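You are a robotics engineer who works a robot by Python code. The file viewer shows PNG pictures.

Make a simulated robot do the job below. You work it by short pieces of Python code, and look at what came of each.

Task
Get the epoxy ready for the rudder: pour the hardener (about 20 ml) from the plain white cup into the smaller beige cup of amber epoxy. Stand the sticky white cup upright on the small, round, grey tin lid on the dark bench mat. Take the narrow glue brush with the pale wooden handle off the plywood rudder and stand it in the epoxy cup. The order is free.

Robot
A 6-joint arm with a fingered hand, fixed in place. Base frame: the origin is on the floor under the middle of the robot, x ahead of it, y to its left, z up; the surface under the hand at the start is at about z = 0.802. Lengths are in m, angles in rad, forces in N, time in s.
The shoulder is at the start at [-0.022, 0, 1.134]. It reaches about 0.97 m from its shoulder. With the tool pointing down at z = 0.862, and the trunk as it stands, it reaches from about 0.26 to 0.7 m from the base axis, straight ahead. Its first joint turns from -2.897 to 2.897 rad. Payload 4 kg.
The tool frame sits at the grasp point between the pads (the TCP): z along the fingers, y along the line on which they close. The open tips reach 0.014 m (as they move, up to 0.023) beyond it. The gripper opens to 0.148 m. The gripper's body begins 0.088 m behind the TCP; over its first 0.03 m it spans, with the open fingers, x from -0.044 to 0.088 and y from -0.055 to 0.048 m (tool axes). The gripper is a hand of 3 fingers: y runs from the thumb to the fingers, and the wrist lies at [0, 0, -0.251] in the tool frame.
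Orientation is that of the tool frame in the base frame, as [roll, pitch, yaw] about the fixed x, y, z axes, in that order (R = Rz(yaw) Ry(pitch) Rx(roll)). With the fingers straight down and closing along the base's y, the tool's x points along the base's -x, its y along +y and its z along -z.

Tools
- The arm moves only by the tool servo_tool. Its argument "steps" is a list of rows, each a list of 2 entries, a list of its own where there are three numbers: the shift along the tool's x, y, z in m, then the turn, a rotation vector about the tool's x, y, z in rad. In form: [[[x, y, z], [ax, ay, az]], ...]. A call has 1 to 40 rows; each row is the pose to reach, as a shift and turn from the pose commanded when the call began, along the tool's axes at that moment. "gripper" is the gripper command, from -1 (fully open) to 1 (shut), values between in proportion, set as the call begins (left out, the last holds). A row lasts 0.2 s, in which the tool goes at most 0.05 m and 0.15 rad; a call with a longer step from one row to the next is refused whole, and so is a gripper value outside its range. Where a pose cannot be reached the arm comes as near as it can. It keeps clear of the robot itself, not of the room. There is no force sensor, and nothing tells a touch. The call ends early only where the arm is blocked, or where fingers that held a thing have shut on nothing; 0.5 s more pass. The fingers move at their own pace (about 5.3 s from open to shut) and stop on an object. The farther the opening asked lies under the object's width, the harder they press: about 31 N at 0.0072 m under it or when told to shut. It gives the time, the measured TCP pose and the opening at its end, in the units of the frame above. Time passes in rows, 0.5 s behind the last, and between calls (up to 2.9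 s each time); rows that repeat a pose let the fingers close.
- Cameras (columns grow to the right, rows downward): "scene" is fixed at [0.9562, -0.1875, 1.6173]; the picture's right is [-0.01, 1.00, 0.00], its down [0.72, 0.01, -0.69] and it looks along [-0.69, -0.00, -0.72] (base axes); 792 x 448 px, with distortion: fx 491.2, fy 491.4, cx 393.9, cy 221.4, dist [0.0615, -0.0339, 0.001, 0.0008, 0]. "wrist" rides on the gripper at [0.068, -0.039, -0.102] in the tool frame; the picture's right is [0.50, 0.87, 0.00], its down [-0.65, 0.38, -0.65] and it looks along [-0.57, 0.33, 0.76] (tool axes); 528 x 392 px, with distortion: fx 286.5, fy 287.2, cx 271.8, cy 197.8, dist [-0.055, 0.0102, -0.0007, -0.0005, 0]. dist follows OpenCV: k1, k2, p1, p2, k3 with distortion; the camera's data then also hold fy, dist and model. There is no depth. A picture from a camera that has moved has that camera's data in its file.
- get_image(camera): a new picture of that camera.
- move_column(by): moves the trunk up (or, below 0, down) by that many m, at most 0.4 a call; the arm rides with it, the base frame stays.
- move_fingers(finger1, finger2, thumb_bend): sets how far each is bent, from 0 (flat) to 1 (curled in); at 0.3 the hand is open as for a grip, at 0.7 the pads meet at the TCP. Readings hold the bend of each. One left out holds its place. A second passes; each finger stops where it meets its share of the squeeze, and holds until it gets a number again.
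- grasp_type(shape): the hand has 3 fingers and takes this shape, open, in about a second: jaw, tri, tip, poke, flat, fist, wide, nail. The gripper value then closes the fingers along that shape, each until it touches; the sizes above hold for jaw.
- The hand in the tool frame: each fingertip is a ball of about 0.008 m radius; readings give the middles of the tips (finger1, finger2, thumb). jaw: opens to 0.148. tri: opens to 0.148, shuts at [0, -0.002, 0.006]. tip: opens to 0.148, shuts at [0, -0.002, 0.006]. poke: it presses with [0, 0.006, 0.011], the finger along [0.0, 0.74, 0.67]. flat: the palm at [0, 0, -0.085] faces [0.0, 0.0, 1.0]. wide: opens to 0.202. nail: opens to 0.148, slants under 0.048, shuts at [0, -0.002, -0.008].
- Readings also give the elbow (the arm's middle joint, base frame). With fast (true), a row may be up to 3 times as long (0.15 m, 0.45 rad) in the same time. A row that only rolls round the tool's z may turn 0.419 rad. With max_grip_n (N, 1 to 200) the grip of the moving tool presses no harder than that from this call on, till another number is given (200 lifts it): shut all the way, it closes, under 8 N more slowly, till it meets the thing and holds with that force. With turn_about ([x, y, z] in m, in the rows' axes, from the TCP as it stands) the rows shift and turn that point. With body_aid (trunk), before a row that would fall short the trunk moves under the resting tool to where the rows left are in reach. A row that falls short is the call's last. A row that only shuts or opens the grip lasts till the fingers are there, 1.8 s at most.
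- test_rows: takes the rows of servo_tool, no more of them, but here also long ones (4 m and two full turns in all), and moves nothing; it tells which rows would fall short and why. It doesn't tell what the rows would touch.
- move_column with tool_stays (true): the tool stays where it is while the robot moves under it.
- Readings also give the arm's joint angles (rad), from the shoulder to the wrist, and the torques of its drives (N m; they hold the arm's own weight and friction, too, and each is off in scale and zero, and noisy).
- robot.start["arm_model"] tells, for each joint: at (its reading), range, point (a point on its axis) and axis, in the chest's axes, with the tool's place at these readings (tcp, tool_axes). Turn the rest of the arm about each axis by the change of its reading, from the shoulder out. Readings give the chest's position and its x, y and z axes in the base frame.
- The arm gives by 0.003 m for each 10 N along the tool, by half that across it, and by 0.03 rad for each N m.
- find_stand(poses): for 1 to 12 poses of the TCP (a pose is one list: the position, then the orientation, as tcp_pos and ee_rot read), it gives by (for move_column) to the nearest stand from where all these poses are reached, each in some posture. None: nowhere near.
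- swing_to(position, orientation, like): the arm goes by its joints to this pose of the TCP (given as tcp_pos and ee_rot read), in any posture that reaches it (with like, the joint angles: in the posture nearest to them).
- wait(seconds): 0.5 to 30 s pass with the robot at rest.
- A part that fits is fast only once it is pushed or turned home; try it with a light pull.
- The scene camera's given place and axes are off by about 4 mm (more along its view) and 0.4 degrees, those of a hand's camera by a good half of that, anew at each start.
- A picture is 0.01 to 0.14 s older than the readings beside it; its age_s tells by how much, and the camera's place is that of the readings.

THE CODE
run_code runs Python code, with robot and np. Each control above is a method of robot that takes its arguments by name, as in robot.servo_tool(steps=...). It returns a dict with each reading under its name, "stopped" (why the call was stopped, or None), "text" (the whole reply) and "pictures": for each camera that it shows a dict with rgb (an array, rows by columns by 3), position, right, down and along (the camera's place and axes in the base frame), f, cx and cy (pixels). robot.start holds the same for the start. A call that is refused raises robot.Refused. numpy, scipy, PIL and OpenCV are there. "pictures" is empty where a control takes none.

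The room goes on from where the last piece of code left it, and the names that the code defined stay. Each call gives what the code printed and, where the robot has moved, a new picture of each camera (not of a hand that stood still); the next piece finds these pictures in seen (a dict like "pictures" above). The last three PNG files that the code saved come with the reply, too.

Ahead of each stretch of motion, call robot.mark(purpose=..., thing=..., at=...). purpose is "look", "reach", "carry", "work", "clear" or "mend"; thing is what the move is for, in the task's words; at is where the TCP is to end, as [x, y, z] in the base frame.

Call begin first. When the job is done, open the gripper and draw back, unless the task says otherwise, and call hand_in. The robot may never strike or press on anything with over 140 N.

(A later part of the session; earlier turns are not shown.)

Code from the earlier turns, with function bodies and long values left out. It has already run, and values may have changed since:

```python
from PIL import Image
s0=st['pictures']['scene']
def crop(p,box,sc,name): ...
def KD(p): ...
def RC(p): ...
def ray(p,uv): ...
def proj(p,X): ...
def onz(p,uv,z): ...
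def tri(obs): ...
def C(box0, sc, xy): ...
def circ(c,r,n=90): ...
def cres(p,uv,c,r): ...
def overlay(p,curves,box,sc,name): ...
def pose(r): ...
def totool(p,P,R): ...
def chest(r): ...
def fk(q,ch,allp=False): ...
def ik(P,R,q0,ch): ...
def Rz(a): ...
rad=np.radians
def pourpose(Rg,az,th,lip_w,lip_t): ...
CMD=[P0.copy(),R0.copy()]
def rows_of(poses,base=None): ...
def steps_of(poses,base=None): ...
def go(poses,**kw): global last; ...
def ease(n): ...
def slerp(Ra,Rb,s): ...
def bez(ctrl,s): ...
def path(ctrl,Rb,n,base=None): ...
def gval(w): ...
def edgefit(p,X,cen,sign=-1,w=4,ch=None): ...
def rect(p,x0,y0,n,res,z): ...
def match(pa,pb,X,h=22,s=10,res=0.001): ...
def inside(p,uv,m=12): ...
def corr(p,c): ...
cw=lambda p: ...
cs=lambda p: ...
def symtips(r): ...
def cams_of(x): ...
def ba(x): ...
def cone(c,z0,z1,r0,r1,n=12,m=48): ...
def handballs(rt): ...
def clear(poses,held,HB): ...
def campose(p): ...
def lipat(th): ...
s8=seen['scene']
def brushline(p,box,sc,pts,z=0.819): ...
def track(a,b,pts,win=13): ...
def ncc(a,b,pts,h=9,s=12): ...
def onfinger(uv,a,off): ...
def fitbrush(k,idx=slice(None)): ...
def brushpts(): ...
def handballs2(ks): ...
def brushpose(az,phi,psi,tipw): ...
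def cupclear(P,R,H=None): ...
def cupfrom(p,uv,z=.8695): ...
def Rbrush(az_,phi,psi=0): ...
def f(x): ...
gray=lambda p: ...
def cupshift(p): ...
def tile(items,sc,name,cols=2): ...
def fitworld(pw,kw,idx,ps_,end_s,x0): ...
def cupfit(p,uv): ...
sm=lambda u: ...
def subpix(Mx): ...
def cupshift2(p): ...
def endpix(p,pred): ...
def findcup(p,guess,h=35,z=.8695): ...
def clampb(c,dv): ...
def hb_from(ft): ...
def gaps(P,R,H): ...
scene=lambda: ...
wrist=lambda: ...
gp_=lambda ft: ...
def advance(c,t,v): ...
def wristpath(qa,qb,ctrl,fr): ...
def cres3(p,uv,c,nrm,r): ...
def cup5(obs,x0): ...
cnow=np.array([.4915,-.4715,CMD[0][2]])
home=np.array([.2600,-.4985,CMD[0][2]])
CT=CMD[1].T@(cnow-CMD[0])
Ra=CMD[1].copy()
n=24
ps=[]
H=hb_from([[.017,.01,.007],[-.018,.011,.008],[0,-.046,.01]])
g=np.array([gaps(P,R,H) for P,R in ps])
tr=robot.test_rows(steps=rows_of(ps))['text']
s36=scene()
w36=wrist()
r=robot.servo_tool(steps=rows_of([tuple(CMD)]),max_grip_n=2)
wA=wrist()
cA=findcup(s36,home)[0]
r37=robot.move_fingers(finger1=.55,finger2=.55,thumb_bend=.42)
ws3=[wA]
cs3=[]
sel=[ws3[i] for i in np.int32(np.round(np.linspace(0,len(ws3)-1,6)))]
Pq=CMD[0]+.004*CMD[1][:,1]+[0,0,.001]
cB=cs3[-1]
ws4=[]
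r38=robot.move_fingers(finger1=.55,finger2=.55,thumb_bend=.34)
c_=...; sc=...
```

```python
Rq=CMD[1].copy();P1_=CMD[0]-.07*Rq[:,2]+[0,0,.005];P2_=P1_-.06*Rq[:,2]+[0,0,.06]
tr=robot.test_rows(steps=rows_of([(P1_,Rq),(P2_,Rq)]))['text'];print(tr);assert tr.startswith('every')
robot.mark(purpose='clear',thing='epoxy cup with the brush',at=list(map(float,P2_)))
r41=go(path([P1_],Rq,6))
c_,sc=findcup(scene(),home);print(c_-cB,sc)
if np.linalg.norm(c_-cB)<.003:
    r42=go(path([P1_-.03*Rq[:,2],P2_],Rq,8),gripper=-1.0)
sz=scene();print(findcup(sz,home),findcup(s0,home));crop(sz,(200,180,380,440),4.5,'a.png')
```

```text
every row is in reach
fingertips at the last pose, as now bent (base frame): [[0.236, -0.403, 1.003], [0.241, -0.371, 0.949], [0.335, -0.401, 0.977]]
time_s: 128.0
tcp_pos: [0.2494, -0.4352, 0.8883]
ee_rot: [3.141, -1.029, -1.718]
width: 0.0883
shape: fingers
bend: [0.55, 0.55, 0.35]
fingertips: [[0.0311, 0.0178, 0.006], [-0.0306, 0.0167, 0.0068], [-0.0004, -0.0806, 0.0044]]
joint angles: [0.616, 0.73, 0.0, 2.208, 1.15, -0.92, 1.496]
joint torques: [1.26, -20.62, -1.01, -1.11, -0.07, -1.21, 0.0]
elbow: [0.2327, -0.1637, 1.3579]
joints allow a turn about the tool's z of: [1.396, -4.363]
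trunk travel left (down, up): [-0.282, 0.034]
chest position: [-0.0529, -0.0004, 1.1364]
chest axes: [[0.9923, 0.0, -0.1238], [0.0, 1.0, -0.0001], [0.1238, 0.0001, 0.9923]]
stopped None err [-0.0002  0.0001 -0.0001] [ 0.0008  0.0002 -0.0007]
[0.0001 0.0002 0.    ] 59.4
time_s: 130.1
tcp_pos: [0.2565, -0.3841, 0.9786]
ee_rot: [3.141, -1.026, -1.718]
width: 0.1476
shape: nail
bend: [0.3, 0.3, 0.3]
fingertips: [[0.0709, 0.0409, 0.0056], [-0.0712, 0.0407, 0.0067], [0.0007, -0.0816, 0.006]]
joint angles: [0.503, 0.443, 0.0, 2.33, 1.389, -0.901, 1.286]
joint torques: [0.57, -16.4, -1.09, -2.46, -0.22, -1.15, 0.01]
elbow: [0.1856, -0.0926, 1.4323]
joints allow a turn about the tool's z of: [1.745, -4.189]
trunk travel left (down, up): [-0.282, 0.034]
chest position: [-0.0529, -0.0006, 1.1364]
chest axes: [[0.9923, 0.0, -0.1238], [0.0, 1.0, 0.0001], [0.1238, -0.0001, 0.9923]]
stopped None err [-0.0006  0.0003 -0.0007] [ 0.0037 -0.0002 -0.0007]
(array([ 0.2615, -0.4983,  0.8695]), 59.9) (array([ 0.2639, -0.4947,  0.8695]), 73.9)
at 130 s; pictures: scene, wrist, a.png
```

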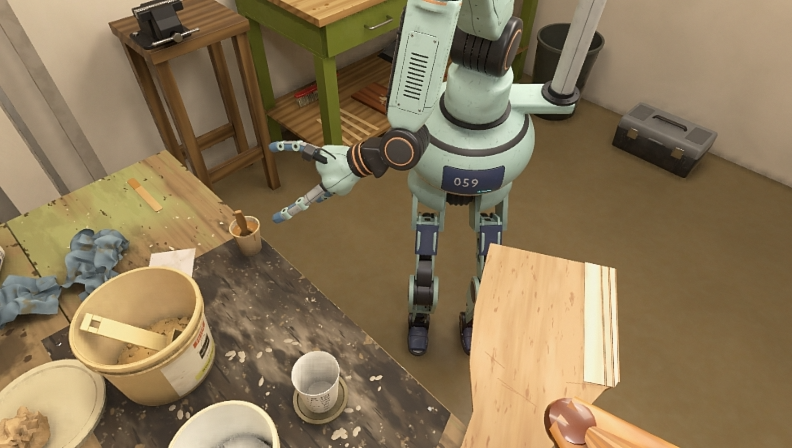

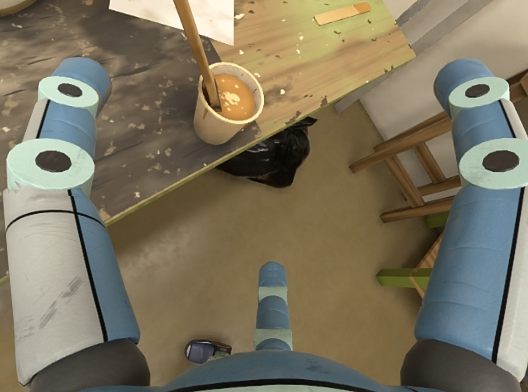

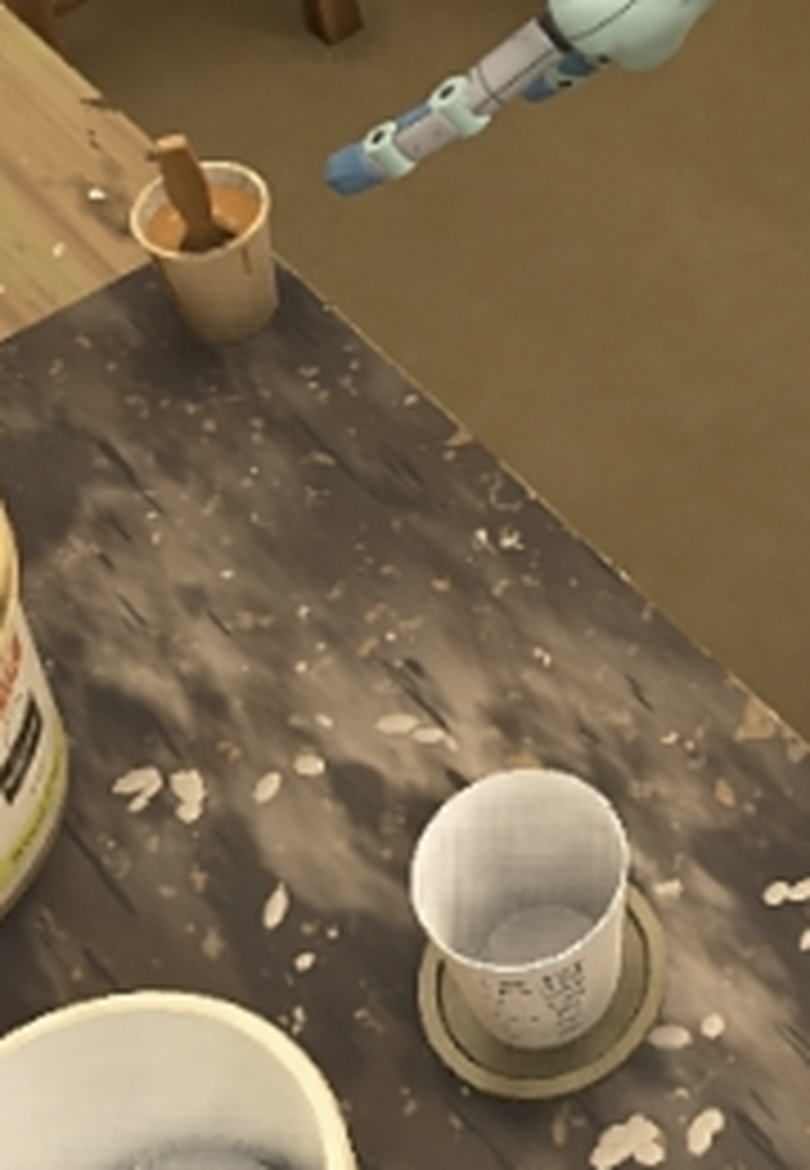

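```python
wz=wrist();r=robot.wait(seconds=4.0);sy=scene();wy=wrist()
print(r['time_s'],findcup(sy,home)[0]-findcup(sz,home)[0],ncc(wz,wy,np.array([(230,92),(212,103),(214,140),(260,95)],float)))
A=gray(s0);B=gray(sy);B*=np.median(A,axis=(0,1))/np.median(B,axis=(0,1))
Image.fromarray(np.uint8(np.clip(np.abs(A-B)*4,0,255))).resize((1584,896)).save('a.png')
crop(wy,(140,0,330,190),5.5,'b.png')
tile([(s0,(222,203,272,263)),(s8,(222,203,272,263)),(sy,(222,203,272,263))],10,'c.png',3)
```

```text
134.1 [ 0. -0.  0.] [[-0.0298  0.0952  0.9986]
 [-0.0239  0.0647  0.9984]
 [ 0.0715  0.113   0.9989]
 [ 0.0313  0.0419  0.9991]]
at 134 s; pictures: scene, wrist, a.png, b.png, c.png
```

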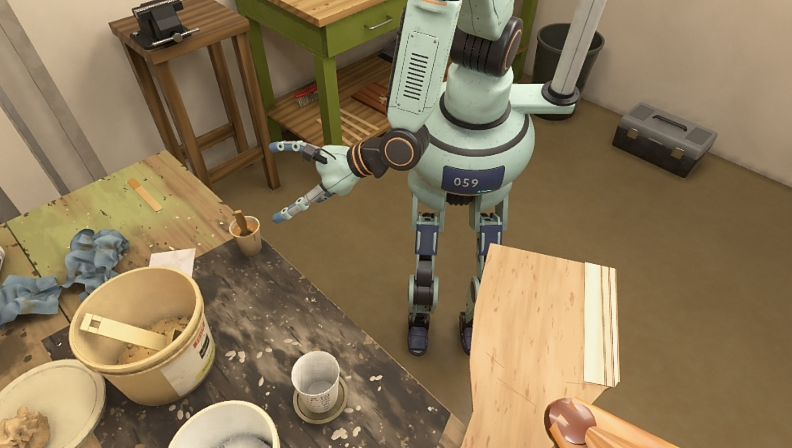

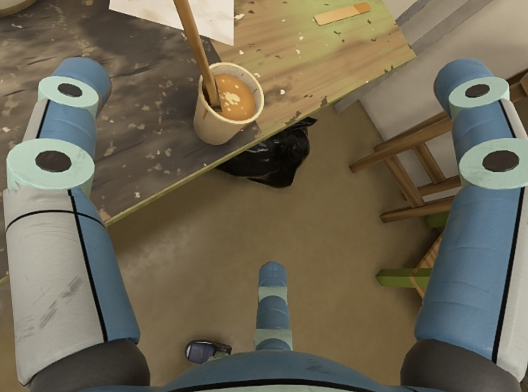

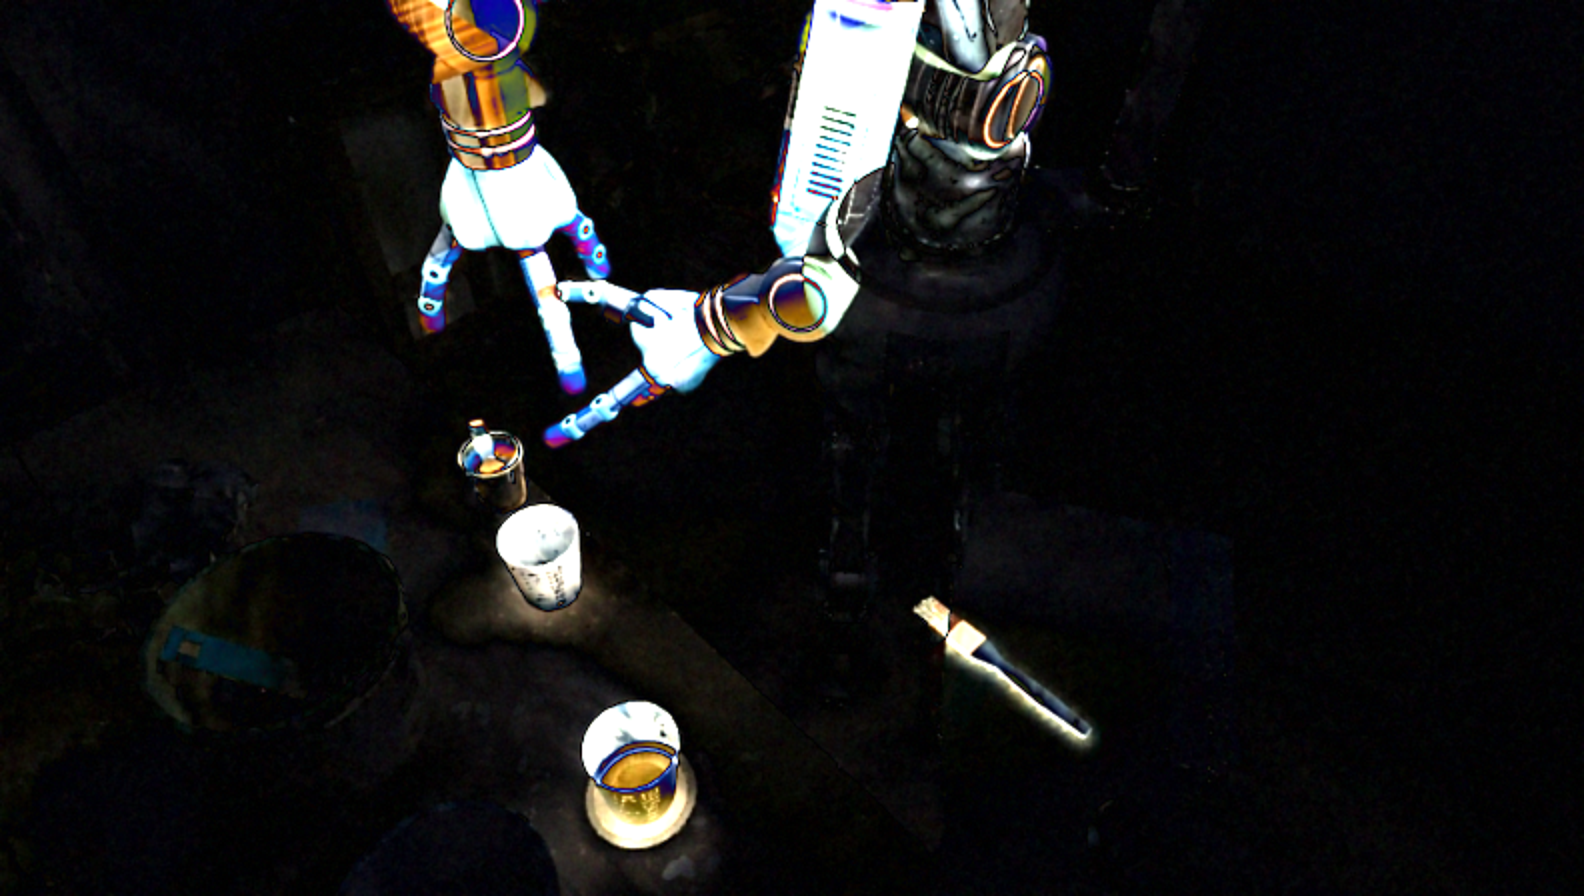

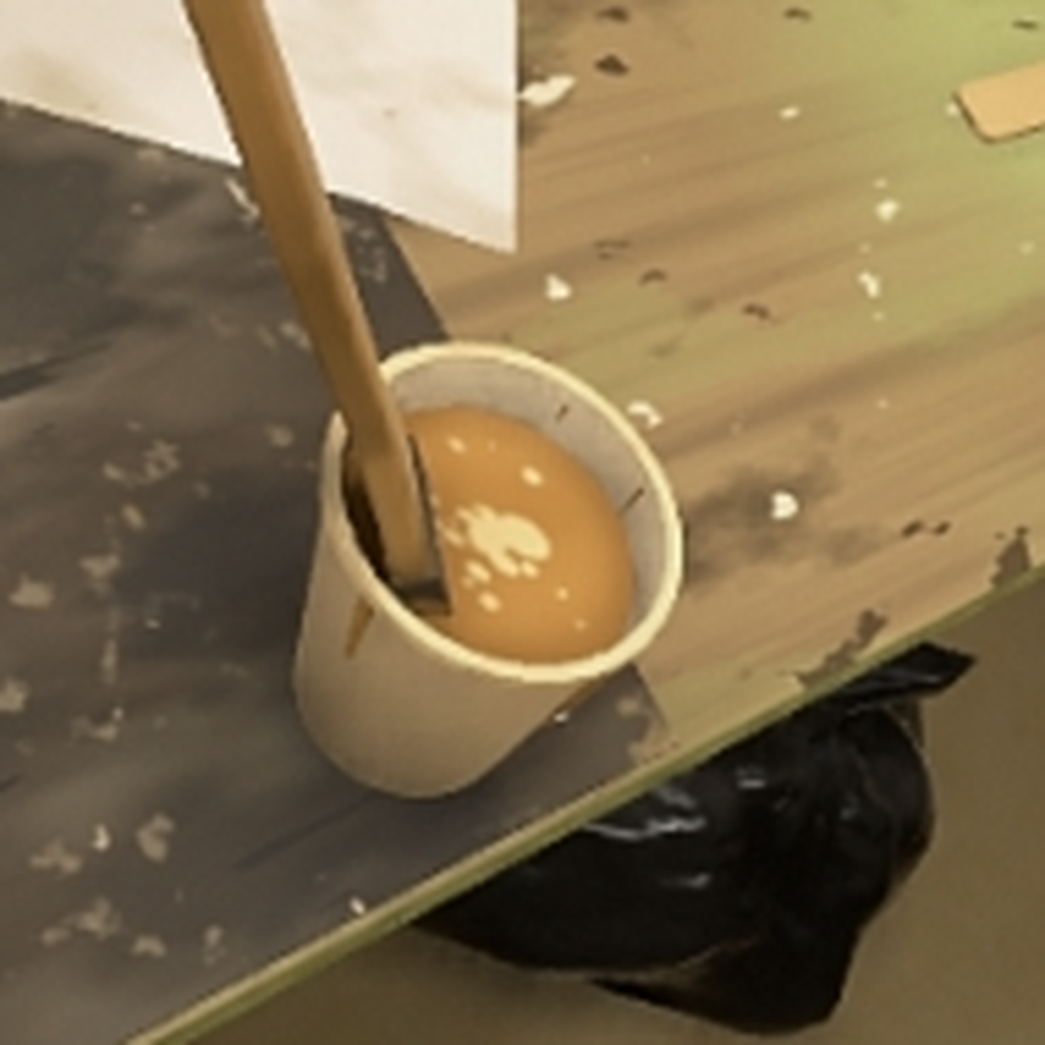

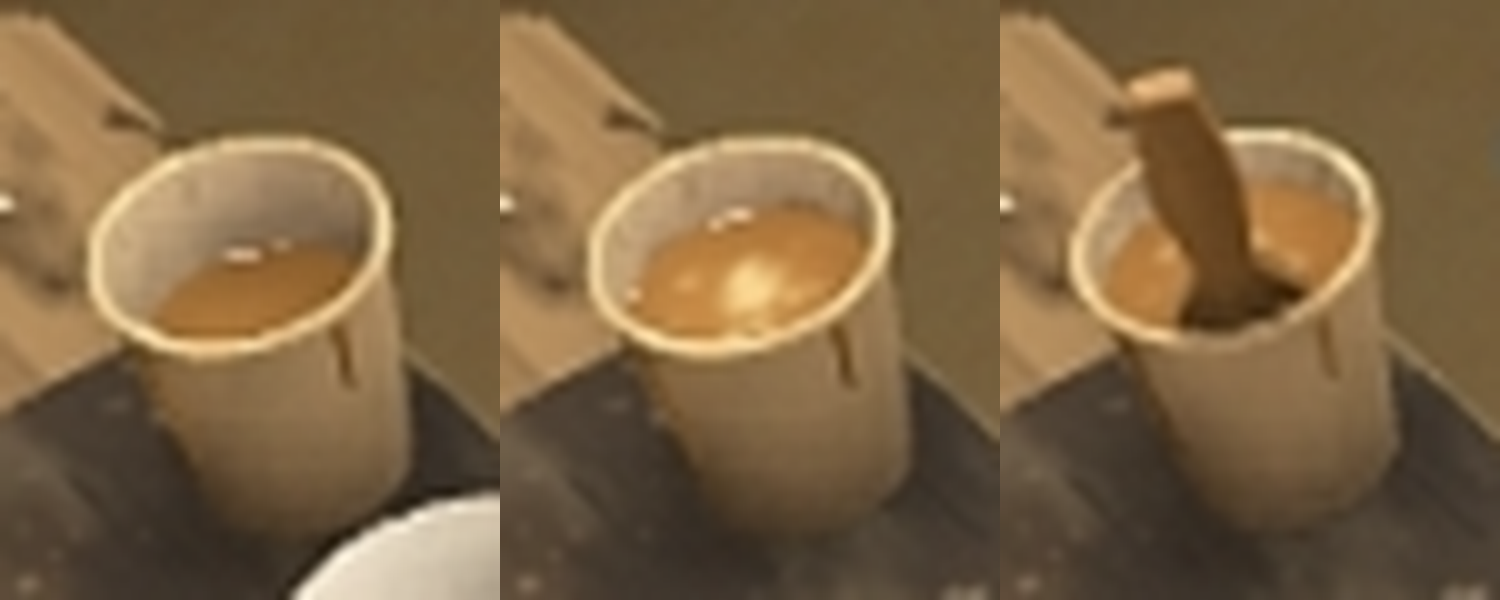

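Request:
hand_in()

```text
Handed in.
```

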